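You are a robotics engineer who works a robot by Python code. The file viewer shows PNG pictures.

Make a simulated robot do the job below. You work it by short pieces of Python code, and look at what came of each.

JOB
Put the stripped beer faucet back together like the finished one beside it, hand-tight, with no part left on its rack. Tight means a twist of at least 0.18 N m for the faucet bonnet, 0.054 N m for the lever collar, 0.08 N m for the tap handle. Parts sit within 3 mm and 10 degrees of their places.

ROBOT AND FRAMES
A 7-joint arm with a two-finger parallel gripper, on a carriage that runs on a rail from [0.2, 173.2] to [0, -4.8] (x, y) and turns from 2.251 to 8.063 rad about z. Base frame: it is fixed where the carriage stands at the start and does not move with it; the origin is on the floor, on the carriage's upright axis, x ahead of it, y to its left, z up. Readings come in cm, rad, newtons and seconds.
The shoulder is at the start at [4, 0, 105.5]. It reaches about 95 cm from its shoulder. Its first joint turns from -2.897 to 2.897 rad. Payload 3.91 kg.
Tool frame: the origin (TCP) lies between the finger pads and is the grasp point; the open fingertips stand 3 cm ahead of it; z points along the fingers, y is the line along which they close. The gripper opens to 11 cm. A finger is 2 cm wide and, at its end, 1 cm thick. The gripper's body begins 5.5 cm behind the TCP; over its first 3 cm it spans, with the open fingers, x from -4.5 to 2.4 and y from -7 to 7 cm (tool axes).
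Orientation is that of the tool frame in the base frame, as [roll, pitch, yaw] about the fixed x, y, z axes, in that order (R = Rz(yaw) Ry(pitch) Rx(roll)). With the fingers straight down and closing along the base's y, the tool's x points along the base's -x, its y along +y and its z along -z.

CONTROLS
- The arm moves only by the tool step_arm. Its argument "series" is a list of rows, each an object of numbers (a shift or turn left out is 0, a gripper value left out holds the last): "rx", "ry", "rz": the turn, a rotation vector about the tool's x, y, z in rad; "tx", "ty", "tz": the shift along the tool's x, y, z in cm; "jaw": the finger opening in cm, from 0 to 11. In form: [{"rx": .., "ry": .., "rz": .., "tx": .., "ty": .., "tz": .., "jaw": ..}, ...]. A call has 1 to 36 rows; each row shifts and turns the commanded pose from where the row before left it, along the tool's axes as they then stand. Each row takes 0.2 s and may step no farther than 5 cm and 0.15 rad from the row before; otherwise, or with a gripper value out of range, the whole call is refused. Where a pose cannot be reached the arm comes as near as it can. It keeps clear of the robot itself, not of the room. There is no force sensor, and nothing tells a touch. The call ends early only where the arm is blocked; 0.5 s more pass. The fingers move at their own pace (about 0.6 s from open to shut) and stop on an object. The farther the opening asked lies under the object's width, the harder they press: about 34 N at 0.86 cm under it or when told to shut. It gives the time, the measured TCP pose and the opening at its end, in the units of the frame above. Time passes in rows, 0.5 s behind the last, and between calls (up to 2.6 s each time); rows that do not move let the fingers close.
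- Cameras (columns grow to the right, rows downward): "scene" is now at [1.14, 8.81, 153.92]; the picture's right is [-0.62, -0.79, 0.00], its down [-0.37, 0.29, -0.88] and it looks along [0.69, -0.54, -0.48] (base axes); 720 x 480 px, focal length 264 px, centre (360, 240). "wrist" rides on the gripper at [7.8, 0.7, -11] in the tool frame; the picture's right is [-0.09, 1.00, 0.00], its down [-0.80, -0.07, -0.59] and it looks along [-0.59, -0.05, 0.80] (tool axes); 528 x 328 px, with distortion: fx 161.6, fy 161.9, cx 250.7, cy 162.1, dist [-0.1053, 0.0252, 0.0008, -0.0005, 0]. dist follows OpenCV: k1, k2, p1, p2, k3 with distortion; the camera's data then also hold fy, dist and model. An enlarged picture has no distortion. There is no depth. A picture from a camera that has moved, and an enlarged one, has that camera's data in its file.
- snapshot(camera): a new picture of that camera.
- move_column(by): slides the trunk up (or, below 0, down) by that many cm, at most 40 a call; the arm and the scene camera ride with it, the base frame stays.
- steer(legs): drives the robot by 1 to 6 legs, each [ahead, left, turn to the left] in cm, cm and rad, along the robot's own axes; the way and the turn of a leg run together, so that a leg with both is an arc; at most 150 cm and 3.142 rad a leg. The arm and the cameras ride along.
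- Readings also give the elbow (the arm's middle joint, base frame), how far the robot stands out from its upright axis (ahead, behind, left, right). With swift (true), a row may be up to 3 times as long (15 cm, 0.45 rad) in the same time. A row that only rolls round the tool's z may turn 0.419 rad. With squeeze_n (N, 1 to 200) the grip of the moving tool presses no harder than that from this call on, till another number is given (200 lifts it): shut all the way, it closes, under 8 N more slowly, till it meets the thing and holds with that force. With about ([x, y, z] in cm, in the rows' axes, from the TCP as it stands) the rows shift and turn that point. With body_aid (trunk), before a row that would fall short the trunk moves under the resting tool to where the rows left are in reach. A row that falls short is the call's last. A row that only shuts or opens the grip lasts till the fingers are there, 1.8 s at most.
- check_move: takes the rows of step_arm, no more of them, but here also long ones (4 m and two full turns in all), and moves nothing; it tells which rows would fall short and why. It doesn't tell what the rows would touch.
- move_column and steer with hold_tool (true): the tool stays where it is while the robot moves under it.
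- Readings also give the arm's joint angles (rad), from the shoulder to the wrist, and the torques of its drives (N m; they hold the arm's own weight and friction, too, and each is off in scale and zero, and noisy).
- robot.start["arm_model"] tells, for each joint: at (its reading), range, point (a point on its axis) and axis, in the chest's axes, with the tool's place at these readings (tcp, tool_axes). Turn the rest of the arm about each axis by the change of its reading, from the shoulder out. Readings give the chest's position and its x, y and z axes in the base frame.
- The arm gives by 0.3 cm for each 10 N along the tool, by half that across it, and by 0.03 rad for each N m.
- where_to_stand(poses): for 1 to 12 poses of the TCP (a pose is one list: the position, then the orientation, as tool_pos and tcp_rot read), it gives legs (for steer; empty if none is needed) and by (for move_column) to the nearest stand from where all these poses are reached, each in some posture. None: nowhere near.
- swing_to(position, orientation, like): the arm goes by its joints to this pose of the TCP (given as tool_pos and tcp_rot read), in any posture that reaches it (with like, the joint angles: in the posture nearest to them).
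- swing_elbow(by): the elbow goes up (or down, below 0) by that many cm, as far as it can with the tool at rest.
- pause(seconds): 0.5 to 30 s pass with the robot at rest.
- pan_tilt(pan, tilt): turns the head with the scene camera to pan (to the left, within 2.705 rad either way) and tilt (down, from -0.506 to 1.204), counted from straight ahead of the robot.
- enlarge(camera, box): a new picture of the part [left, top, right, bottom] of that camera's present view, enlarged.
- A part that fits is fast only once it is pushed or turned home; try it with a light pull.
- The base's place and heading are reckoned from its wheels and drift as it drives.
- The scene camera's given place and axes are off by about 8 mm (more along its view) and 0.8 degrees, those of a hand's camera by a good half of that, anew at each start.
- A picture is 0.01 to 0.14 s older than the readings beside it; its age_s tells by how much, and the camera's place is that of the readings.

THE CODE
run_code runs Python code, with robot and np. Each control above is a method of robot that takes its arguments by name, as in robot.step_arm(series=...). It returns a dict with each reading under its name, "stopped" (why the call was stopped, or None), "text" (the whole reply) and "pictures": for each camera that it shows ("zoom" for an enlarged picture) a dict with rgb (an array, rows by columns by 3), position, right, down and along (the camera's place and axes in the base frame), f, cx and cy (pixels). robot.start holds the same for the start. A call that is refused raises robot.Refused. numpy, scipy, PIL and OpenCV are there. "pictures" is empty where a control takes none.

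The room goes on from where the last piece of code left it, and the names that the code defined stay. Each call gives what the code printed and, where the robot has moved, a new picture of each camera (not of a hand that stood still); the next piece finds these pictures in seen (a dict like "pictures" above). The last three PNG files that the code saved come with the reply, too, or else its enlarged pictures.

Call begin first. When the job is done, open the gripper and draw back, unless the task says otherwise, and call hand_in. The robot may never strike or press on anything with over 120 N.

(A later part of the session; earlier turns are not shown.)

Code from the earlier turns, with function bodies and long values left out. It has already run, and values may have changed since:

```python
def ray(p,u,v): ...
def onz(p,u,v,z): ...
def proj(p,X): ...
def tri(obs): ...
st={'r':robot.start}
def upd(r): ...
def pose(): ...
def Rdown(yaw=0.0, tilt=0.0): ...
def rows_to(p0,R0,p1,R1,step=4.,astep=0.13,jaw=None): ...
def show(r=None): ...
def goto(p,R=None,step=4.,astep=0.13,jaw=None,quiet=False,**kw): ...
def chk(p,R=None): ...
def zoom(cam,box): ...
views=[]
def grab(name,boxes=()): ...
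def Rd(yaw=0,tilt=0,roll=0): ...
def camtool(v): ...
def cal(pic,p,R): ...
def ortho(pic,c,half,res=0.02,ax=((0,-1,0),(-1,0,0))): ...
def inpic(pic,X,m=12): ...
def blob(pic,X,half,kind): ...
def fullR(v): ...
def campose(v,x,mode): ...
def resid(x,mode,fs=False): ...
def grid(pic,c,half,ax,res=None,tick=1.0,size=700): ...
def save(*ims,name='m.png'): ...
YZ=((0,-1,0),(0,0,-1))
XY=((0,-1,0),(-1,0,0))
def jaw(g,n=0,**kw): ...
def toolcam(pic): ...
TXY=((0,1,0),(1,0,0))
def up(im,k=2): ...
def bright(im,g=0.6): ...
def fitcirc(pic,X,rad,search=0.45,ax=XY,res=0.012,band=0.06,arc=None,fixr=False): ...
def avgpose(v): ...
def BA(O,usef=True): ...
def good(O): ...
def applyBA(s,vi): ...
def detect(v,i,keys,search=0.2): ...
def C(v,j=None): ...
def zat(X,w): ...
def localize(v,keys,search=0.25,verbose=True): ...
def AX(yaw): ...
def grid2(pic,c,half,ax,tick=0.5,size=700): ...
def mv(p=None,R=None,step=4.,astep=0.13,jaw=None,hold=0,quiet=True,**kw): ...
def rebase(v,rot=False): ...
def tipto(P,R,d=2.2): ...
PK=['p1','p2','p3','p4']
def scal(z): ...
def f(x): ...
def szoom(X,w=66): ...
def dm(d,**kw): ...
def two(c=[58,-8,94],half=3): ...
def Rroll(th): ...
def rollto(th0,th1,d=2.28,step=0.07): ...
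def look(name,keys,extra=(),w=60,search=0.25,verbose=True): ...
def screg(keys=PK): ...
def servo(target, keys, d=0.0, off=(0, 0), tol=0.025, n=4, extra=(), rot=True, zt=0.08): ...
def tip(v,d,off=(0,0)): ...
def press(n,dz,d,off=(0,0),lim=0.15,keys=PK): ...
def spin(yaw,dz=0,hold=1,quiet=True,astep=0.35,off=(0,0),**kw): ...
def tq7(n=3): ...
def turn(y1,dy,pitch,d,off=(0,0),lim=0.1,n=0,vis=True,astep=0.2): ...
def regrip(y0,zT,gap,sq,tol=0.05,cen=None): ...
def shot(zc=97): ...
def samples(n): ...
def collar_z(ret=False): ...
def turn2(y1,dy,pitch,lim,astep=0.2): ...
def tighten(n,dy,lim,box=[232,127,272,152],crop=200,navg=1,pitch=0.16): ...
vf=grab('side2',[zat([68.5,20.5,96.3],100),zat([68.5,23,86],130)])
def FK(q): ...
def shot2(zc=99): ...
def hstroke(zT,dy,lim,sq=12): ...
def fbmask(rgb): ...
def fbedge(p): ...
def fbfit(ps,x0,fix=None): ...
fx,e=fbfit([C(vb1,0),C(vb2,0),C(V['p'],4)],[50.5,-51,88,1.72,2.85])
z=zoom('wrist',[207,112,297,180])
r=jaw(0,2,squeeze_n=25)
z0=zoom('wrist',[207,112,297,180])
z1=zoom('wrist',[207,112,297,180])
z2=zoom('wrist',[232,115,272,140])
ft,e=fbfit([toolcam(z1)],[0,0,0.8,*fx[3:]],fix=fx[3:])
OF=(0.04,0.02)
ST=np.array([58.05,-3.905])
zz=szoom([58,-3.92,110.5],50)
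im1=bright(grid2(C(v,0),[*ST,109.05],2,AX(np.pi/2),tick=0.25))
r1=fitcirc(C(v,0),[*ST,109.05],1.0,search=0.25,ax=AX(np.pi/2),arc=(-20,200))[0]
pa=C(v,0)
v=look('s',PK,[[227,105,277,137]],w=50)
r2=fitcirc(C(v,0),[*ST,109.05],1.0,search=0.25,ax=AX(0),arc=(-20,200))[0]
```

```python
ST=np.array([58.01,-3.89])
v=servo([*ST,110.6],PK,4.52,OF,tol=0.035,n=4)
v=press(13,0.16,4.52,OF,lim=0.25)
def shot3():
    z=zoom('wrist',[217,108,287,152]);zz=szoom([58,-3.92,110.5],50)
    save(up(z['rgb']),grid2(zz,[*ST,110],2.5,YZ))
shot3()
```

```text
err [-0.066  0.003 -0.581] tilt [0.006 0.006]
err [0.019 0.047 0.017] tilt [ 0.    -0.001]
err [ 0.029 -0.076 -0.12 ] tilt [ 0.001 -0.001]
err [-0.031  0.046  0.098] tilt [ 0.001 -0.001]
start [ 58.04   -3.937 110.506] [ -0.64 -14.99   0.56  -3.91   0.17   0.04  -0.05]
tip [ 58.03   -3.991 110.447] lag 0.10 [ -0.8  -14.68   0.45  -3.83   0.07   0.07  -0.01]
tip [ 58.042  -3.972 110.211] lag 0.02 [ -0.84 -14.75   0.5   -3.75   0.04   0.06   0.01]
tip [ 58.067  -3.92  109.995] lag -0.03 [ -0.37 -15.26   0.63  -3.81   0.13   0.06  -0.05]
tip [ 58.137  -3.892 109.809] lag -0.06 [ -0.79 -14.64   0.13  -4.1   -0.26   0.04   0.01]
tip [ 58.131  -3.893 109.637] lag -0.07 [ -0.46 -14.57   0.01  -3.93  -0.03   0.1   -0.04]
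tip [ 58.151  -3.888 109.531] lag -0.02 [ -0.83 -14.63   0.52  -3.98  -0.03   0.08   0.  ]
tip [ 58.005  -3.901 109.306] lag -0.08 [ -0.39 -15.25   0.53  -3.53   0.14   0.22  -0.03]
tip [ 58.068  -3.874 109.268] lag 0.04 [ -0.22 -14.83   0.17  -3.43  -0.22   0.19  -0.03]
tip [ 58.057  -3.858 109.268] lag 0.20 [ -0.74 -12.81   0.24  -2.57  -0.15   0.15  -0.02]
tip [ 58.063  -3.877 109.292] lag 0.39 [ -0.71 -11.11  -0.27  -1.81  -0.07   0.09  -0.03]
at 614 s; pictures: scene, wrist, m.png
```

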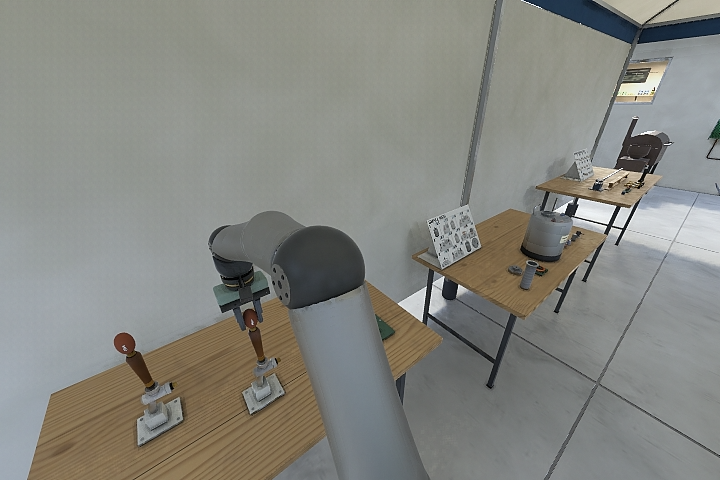

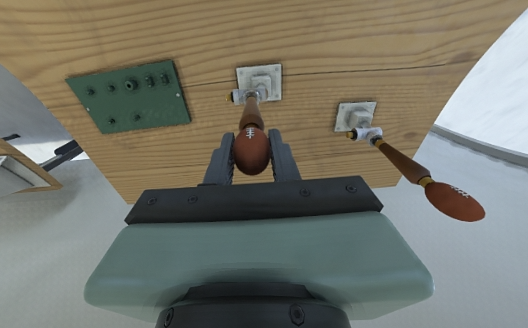

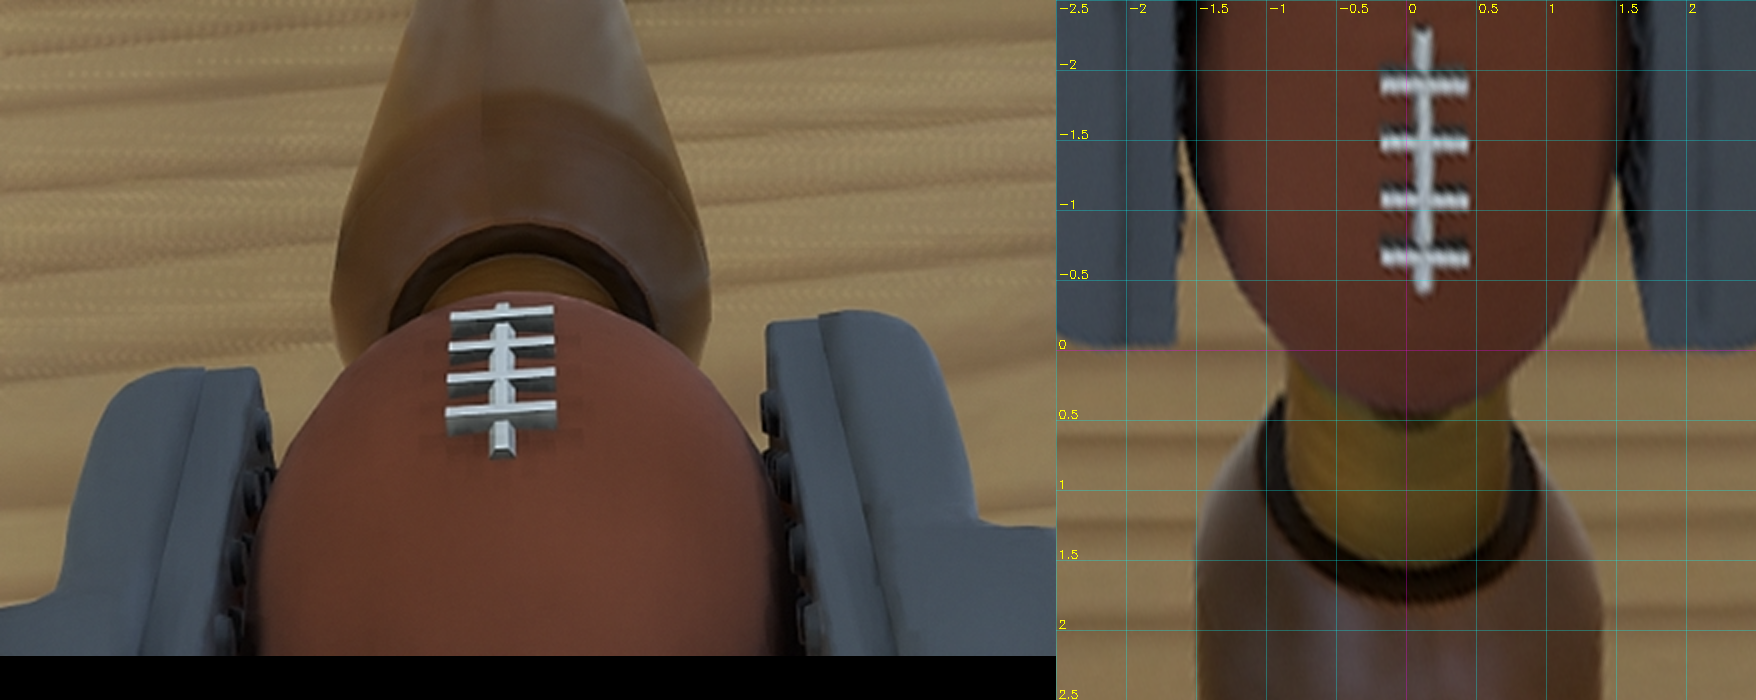

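```python
for d in (0.25,0.15,0.12,0.12,0.1):
    dm([0,0,d],step=0.1,hold=1)
    v=look('s',PK,w=50,verbose=False);print(tip(v,4.52,OF),'lag %.2f'%(v['pf'][2]-st['cmd'][0][2]),np.array(st['r']['joint torques']))
shot3()
```

```text
[ 58.046  -3.91  109.298] lag 0.06 [  0.14 -13.52  -0.18  -3.21  -0.42   0.38   0.02]
[ 58.085  -3.914 109.242] lag -0.15 [ -0.16 -15.03  -0.37  -3.79  -0.5   -0.01  -0.01]
[ 58.044  -3.921 109.296] lag -0.21 [  0.47 -15.45  -0.41  -4.64  -0.55   0.35  -0.02]
[ 58.118  -3.942 109.587] lag -0.04 [ -0.28 -14.97  -0.55  -4.42  -0.55   0.08   0.  ]
[ 58.066  -3.979 109.64 ] lag -0.09 [  0.34 -14.79  -0.22  -4.04  -0.44   0.19  -0.09]
at 618 s; pictures: scene, wrist, m.png
```

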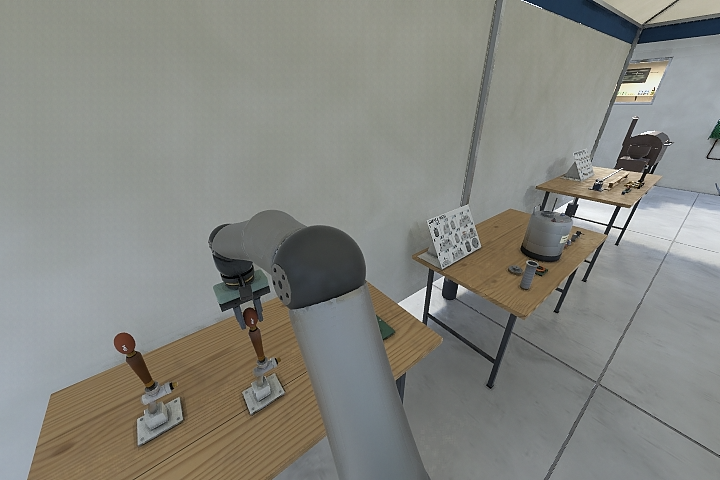

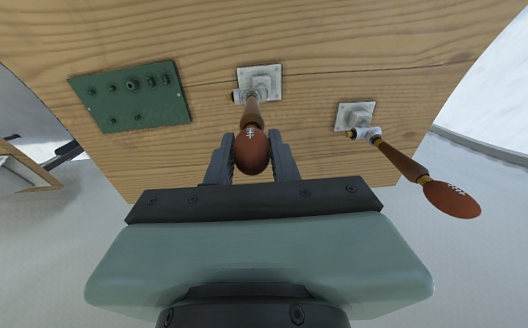

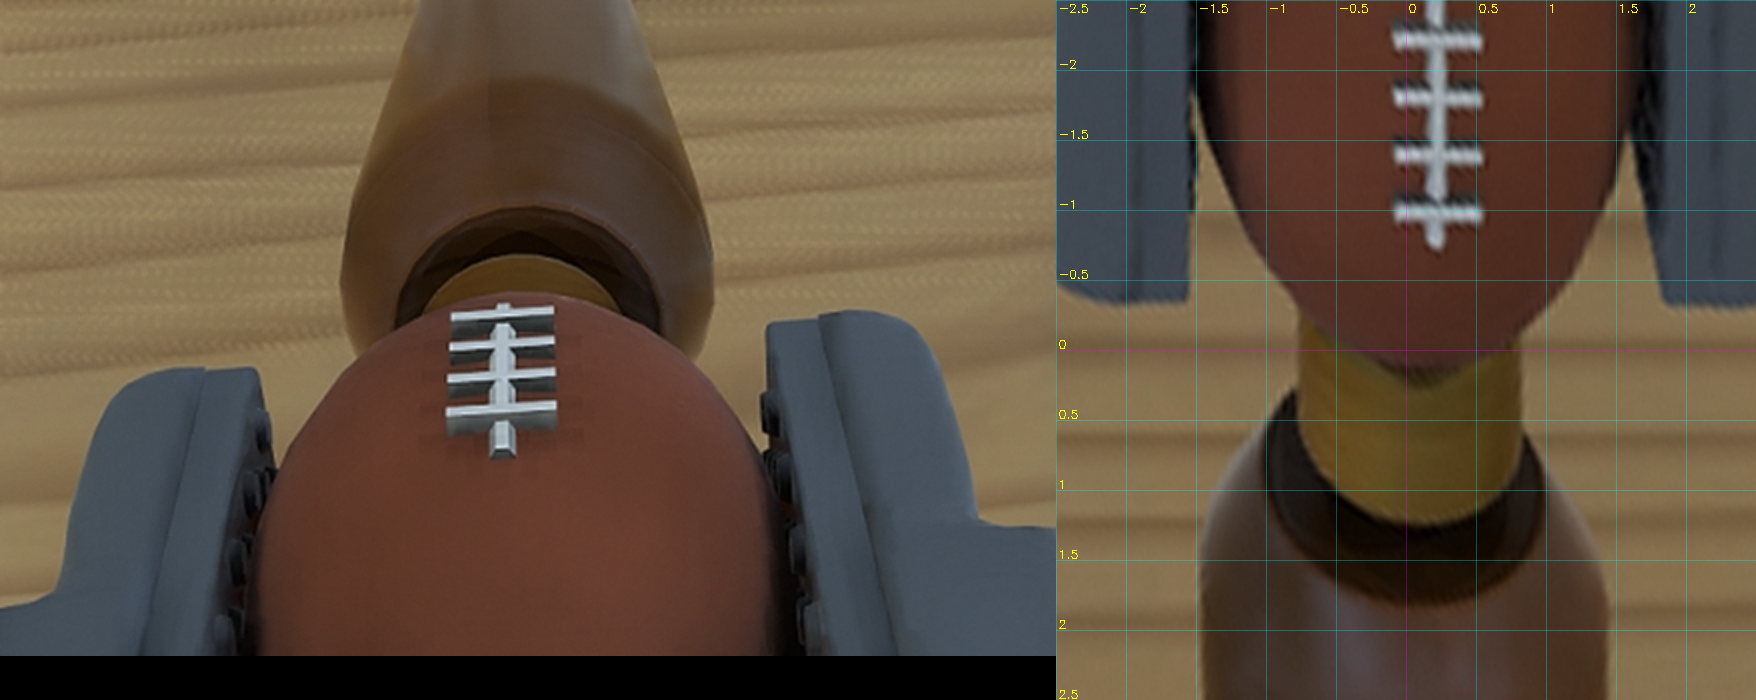

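```python
jaw(0,1,squeeze_n=200)
dm([0,0.06,-0.35],step=0.1,hold=1)
v=press(6,0.2,4.52,OF,lim=1.15)
shot3()
```

```text
start [ 58.029  -3.917 109.32 ] [ -0.69 -14.1    0.35  -3.58  -0.01   0.13   0.03]
tip [ 58.015  -3.908 109.31 ] lag 0.19 [ -0.84 -12.49   0.24  -2.68   0.12   0.2   -0.07]
tip [ 58.036  -3.864 109.319] lag 0.40 [ -0.66 -11.15   0.33  -1.85   0.28   0.    -0.07]
tip [ 58.075  -3.908 109.282] lag 0.56 [-0.86 -8.79  0.01 -0.98  0.12  0.11 -0.03]
tip [ 58.076  -3.905 109.276] lag 0.76 [-1.19 -7.14 -0.43 -0.06  0.12  0.08 -0.01]
tip [ 58.058  -3.913 109.276] lag 0.96 [-0.9  -5.37 -0.34  1.08  0.13  0.06 -0.05]
tip [ 58.048  -3.93  109.277] lag 1.16 [-1.02 -3.63 -0.47  1.82  0.1   0.08 -0.06]
at 625 s; pictures: scene, wrist, m.png
```

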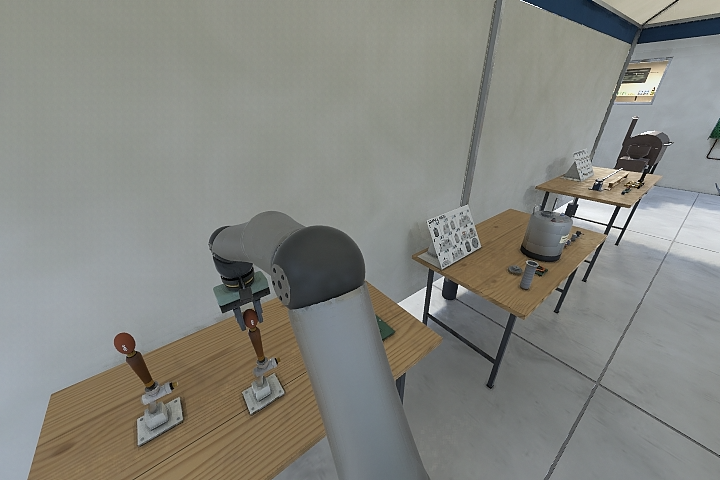

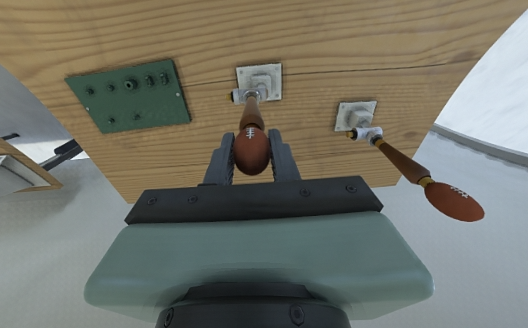

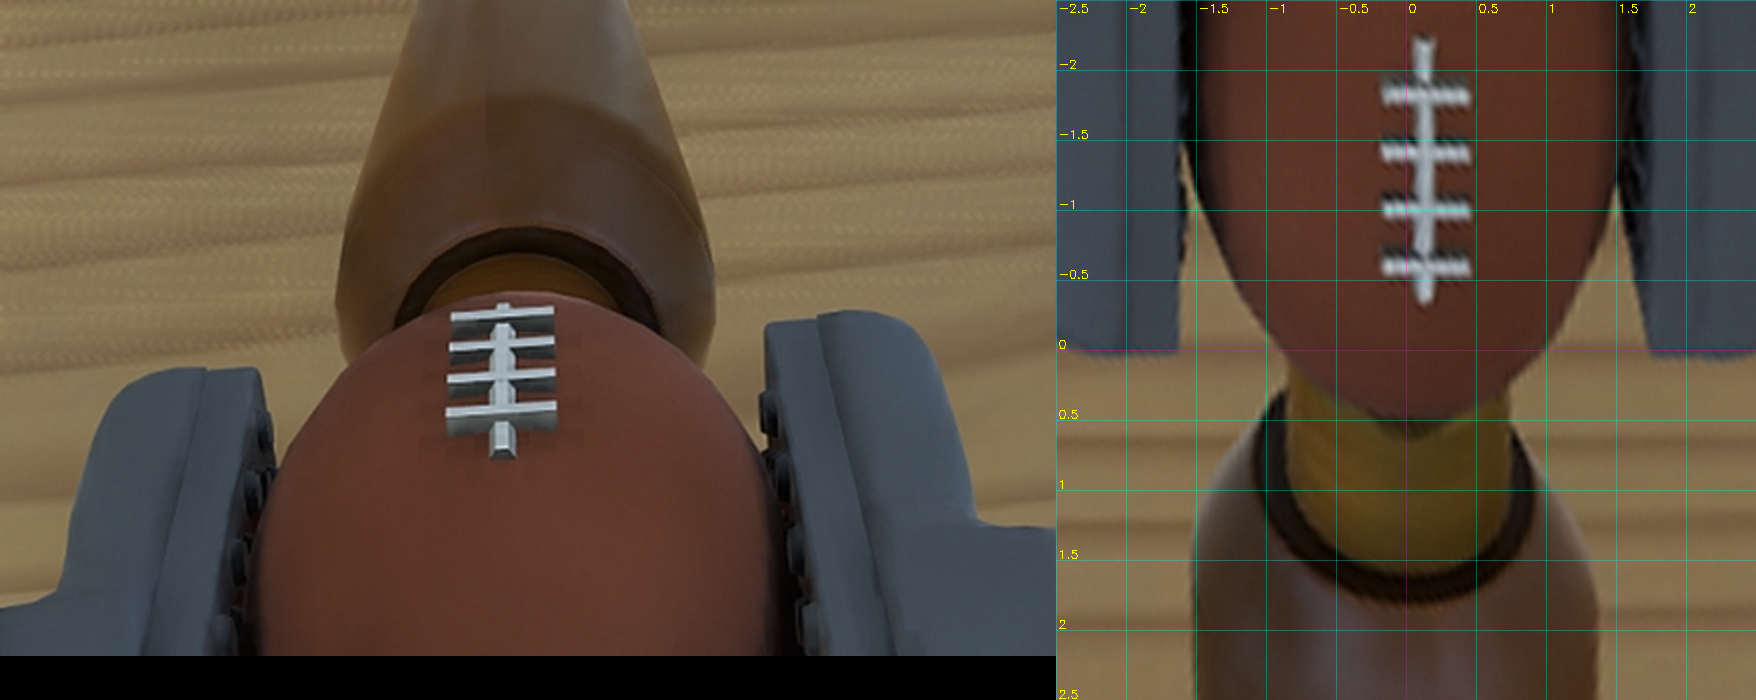

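```python
dm([0,0,1.0],step=0.15,hold=1)
for d in (0.2,0.15,0.12,0.12):
    dm([0,0,d],step=0.1,hold=1)
    v=look('s',PK,w=50,verbose=False);P=tip(v,4.52,OF);print(P,'lag %.2f'%(v['pf'][2]-st['cmd'][0][2]),np.array(st['r']['joint torques']))
    if P[2]>109.45: break
shot3()
```

```text
[ 58.049  -3.89  109.27 ] lag -0.11 [ -0.9  -13.35  -0.13  -3.23  -0.03   0.29   0.04]
[ 58.058  -3.907 109.361] lag -0.17 [ -0.69 -15.32   0.32  -4.13   0.05   0.25  -0.04]
[ 58.027  -3.882 109.516] lag -0.13 [ -0.89 -14.97   0.41  -4.05   0.08   0.18  -0.05]
at 629 s; pictures: scene, wrist, m.png
```

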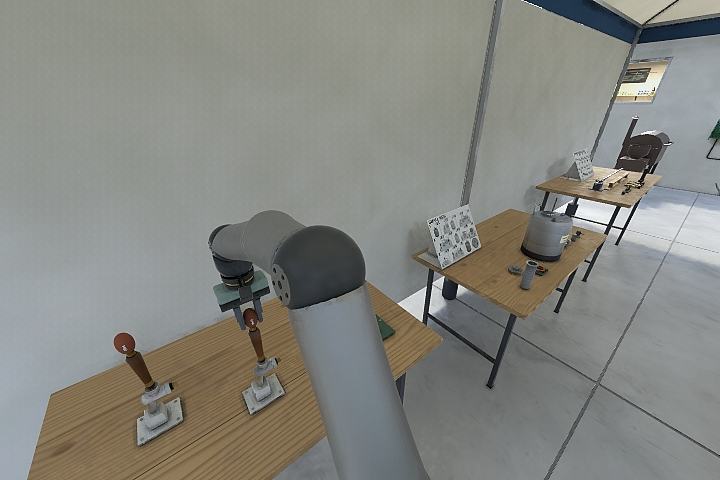

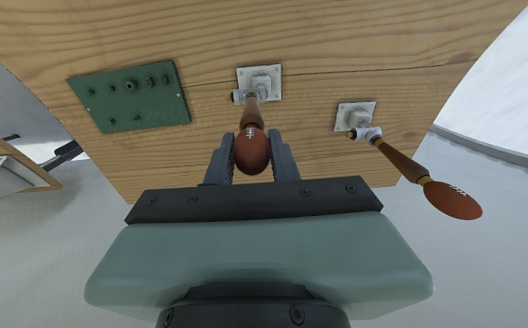

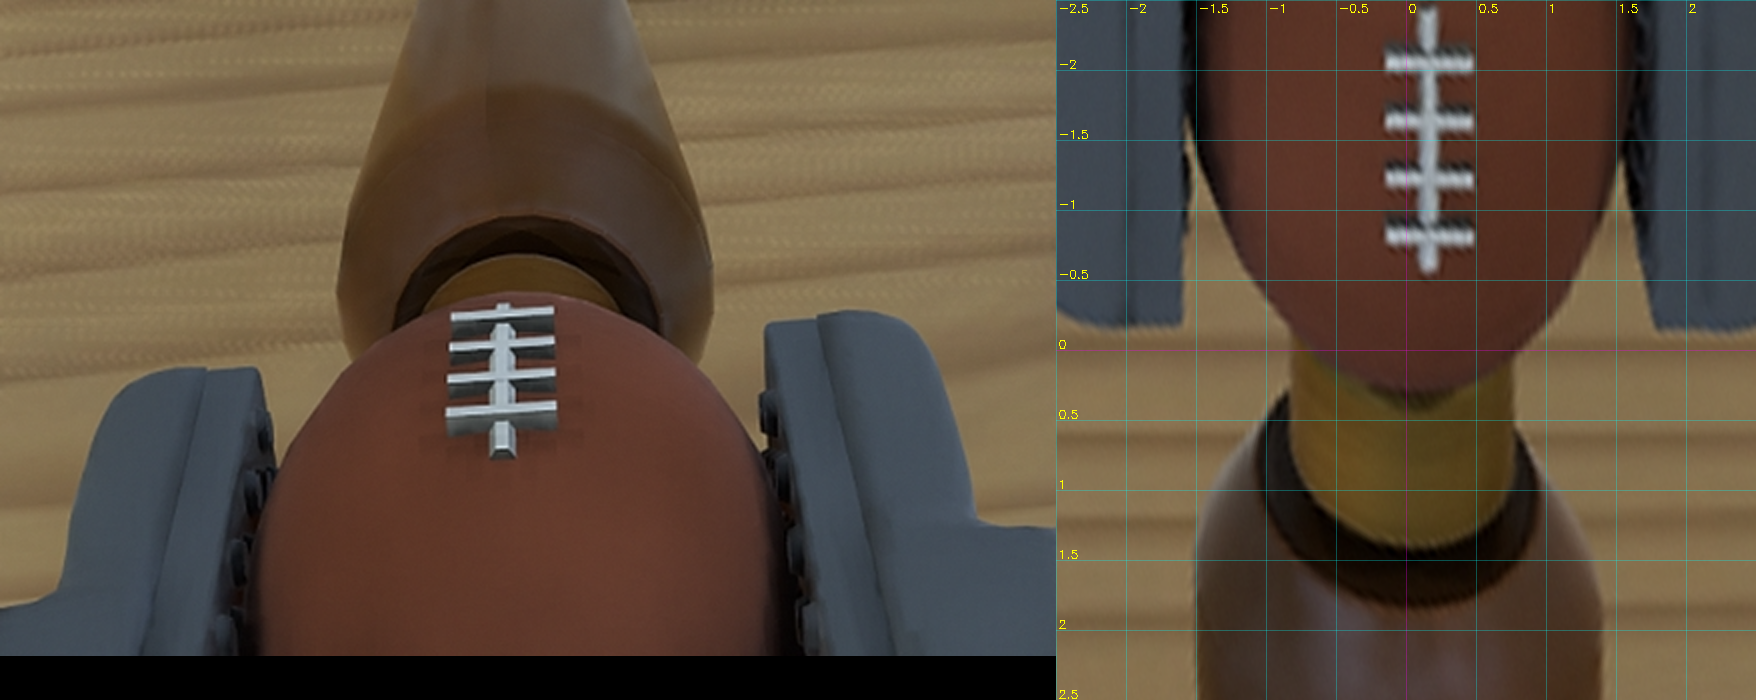

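```python
dm([0,0,-0.5],step=0.1,hold=2,quiet=False)
dm([0,0,0.12],step=0.1,hold=1)
jaw(3.8,2);jaw(6.5,1)
dm([0,0,7.5],step=1.5,hold=1)
v=look('z',PK,w=50);rebase(v,True)
mv([50,-4.5,123],Rd(0,0.3),step=2)
print(chk([49,-4.5,118],Rd(0,0.8)))
mv([49,-4.5,118],Rd(0,0.8),step=2,hold=2,quiet=False);show()
va=look('fin1',PK,[zat([58,-3.9,111.5],130),zat([58,-3.9,101],200)],w=40)
V={v['name']:v for v in views}
fm,e=fbfit([C(va,0)],[58,-3.9,112.8,*fx[3:]],fix=fx[3:]);print(fm,e)
save(grid(C(va,0),[58,-3.9,111.5],5,YZ,tick=0.5),grid(C(V['l'],0),[68.05,21.05,111.5],5,YZ,tick=0.5));print(C(va,0)['position'])
```

```text
cmd [ 57.974  -3.816 113.67 ] meas-cmd [ 0.256 -0.174  0.11 ] [-0.    -0.006 -0.006] gap 3.17 q7 0.106 tq [ -0.51 -11.55   0.36  -2.75   0.19   0.2   -0.1 ]
z vis [ 58.118  -4.032 121.129] vis-cmd [ 0.144 -0.215 -0.161] [ 0.002 -0.    -0.005] vis-read [-0.019 -0.042 -0.026]
every row is in reach
cmd [ 49.   -4.5 118. ] meas-cmd [-0.09  0.09 -0.09] [-0.004 -0.001  0.001] gap 6.45 q7 -0.155 tq [-0.75 -5.01 -0.87 -4.37  0.02 -0.39  0.02]
pos [ 48.91  -4.41 117.91] rot [-3.136  0.801 -3.137] gap 6.45 q [ 0.192 -0.141  0.182  2.318  0.164  0.162 -0.155] stop None
fin1 vis [ 48.987  -4.431 118.021] vis-cmd [-0.013  0.069  0.021] [-0.004 -0.002  0.001] vis-read [ 0.083 -0.01   0.034]
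[ 58.354  -3.937 112.804   1.653   2.852] 0.010541759232935627
[ 35.534  -3.752 120.355]
at 637 s; pictures: scene, wrist, m.png
```

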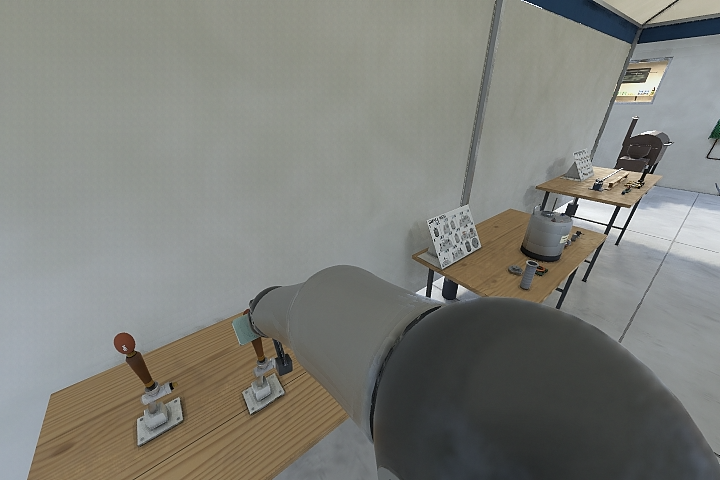

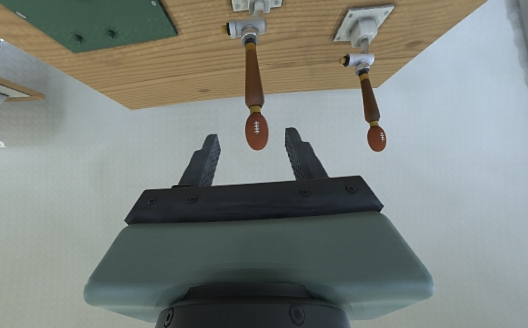

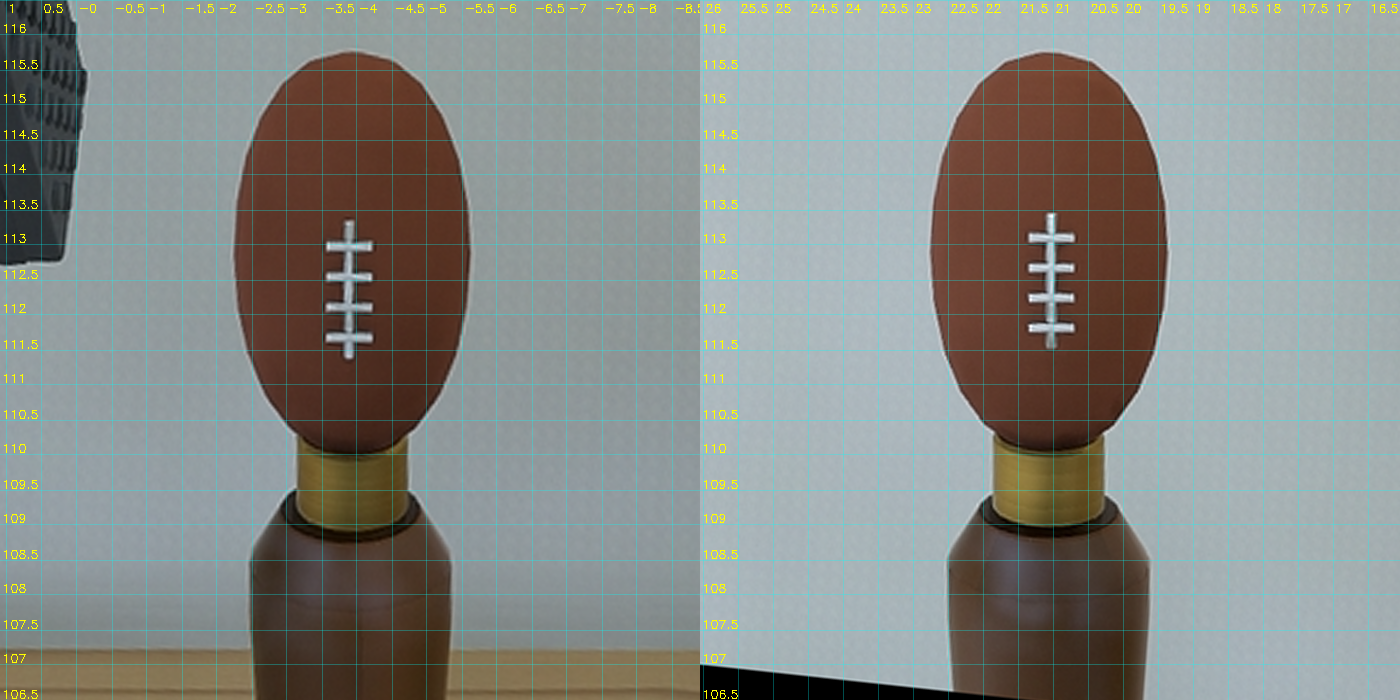

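```python
print(chk([51,-4.5,104],Rd(0,0.8)))
mv([51,-4.5,104],Rd(0,0.8),step=2,hold=2,quiet=False);show()
vb=look('fin2',PK,[zat([58,-4.5,96.3],110)],w=40)
save(grid(C(vb,0),[58,-4.9,96.3],4.6,YZ,tick=0.5),grid(C(vf,0),[68.0,20.2,96.3],4.6,YZ,tick=0.5))
```

```text
every row is in reach
cmd [ 51.   -4.5 104. ] meas-cmd [-0.08  0.06 -0.15] [-0.004 -0.001  0.001] gap 6.45 q7 -0.002 tq [-0.26 -9.66 -0.37 -2.31  0.01 -0.37 -0.02]
pos [ 50.92  -4.44 103.85] rot [-3.136  0.801 -3.137] gap 6.45 q [-0.016  0.208 -0.012  2.429  0.003 -0.297 -0.002] stop None
fin2 vis [ 50.985  -4.411 103.952] vis-cmd [-0.015  0.089 -0.048] [-0.003 -0.002  0.001] vis-read [ 0.064  0.009 -0.041]
at 639 s; pictures: scene, wrist, m.png
```

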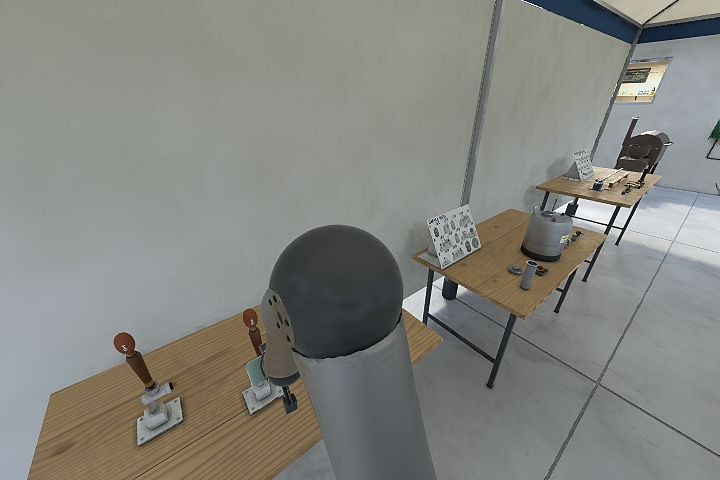

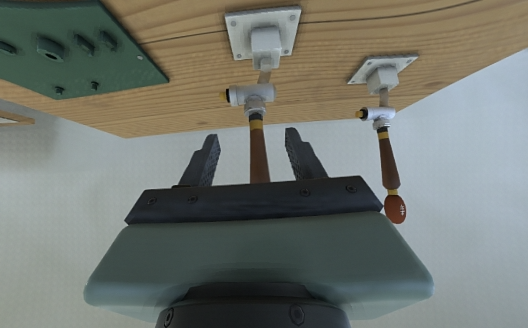

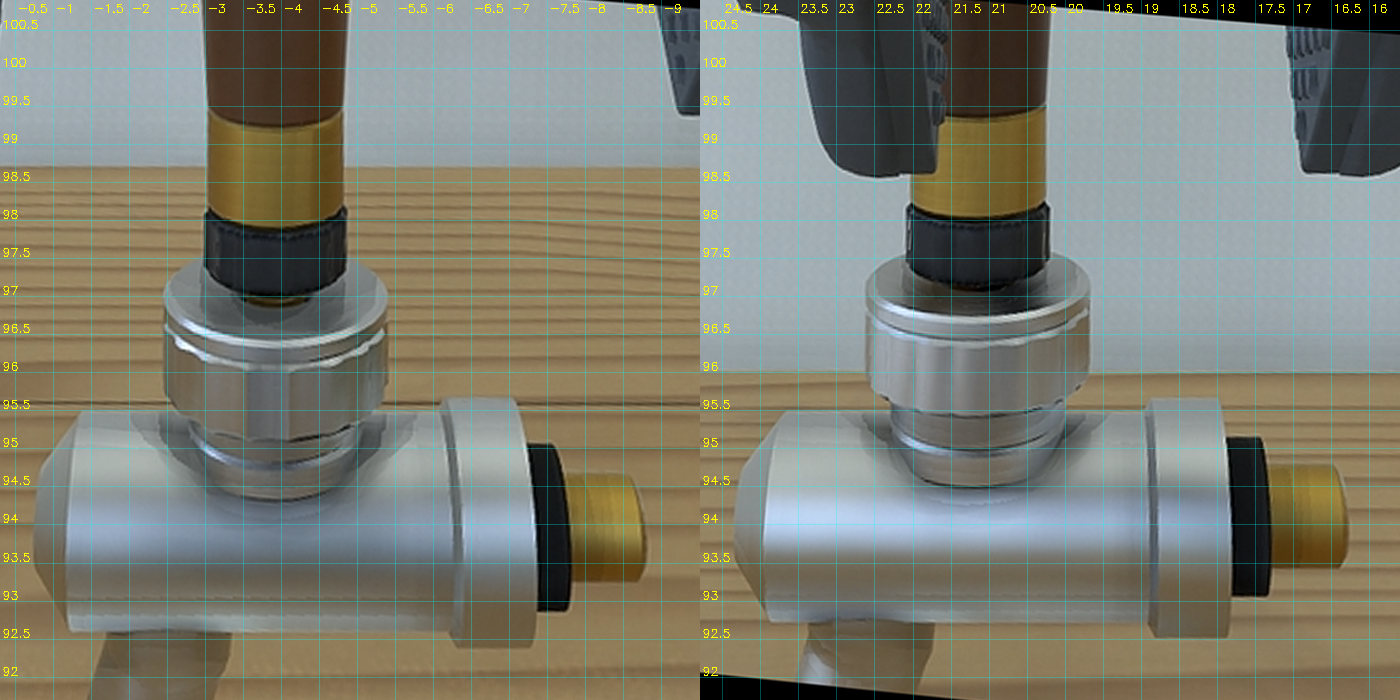

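```python
mv([49,-4.5,120],Rd(0,0.8),step=2)
mv([46,-8,125],Rd(0,0.0),step=2,jaw=11)
mv([30,-40,125],Rd(0),step=3,hold=2);show()
robot.pause(seconds=2)
a=zoom('scene',[95,300,305,455]);b=zoom('scene',[290,280,450,390])
save(a['rgb'],b['rgb'])
```

```text
pos [ 30.09 -40.12 124.8 ] rot [-3.14  -0.001 -3.137] gap 11.0 q [ 0.726  0.115 -0.232  1.658  0.024  1.372 -0.967] stop None
at 648 s; pictures: scene, wrist, m.png
```

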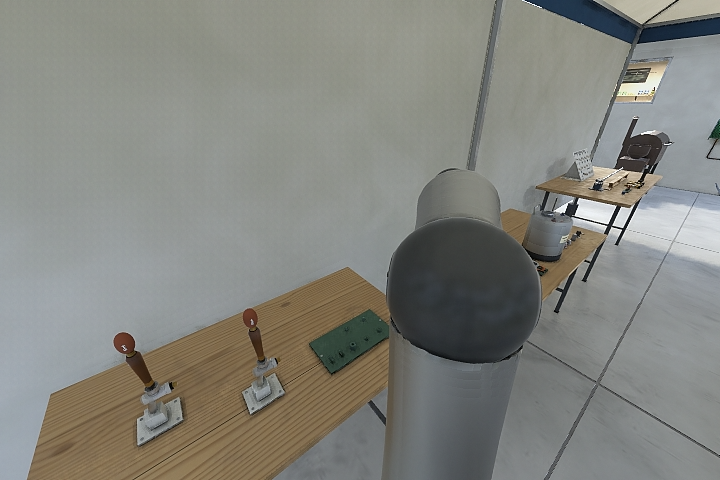

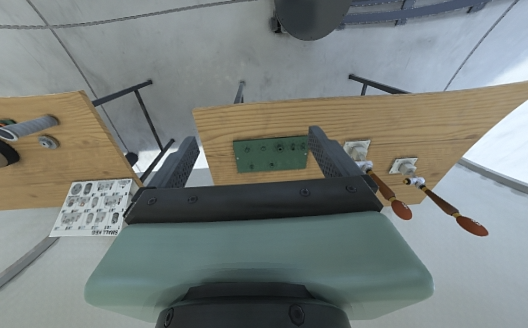

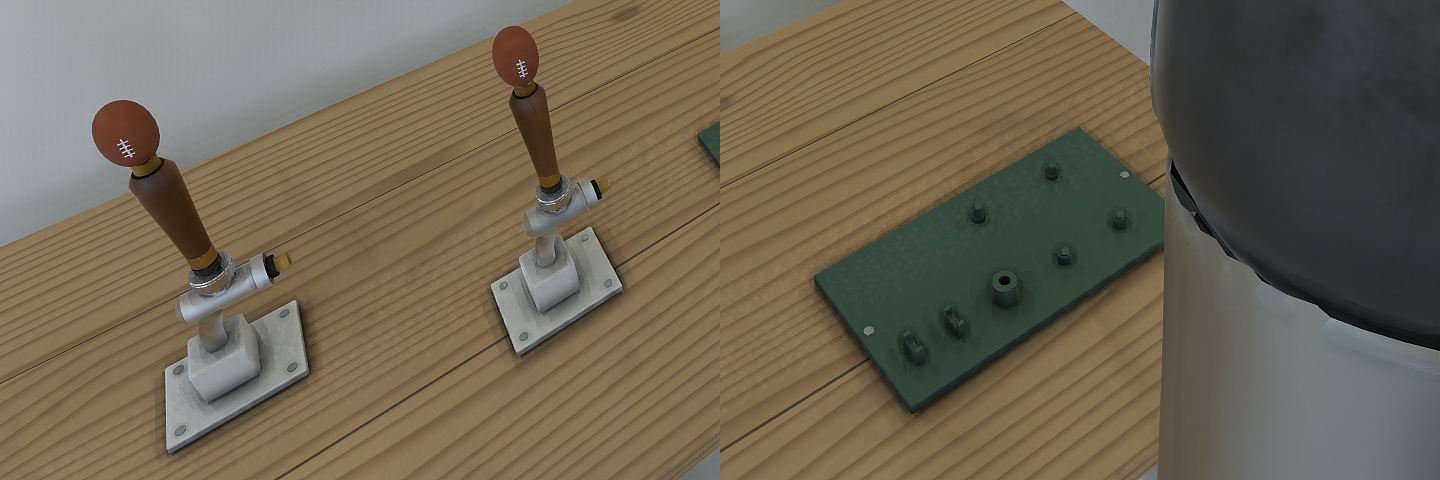

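Request:
hand_in()

```text
Handed in.
```

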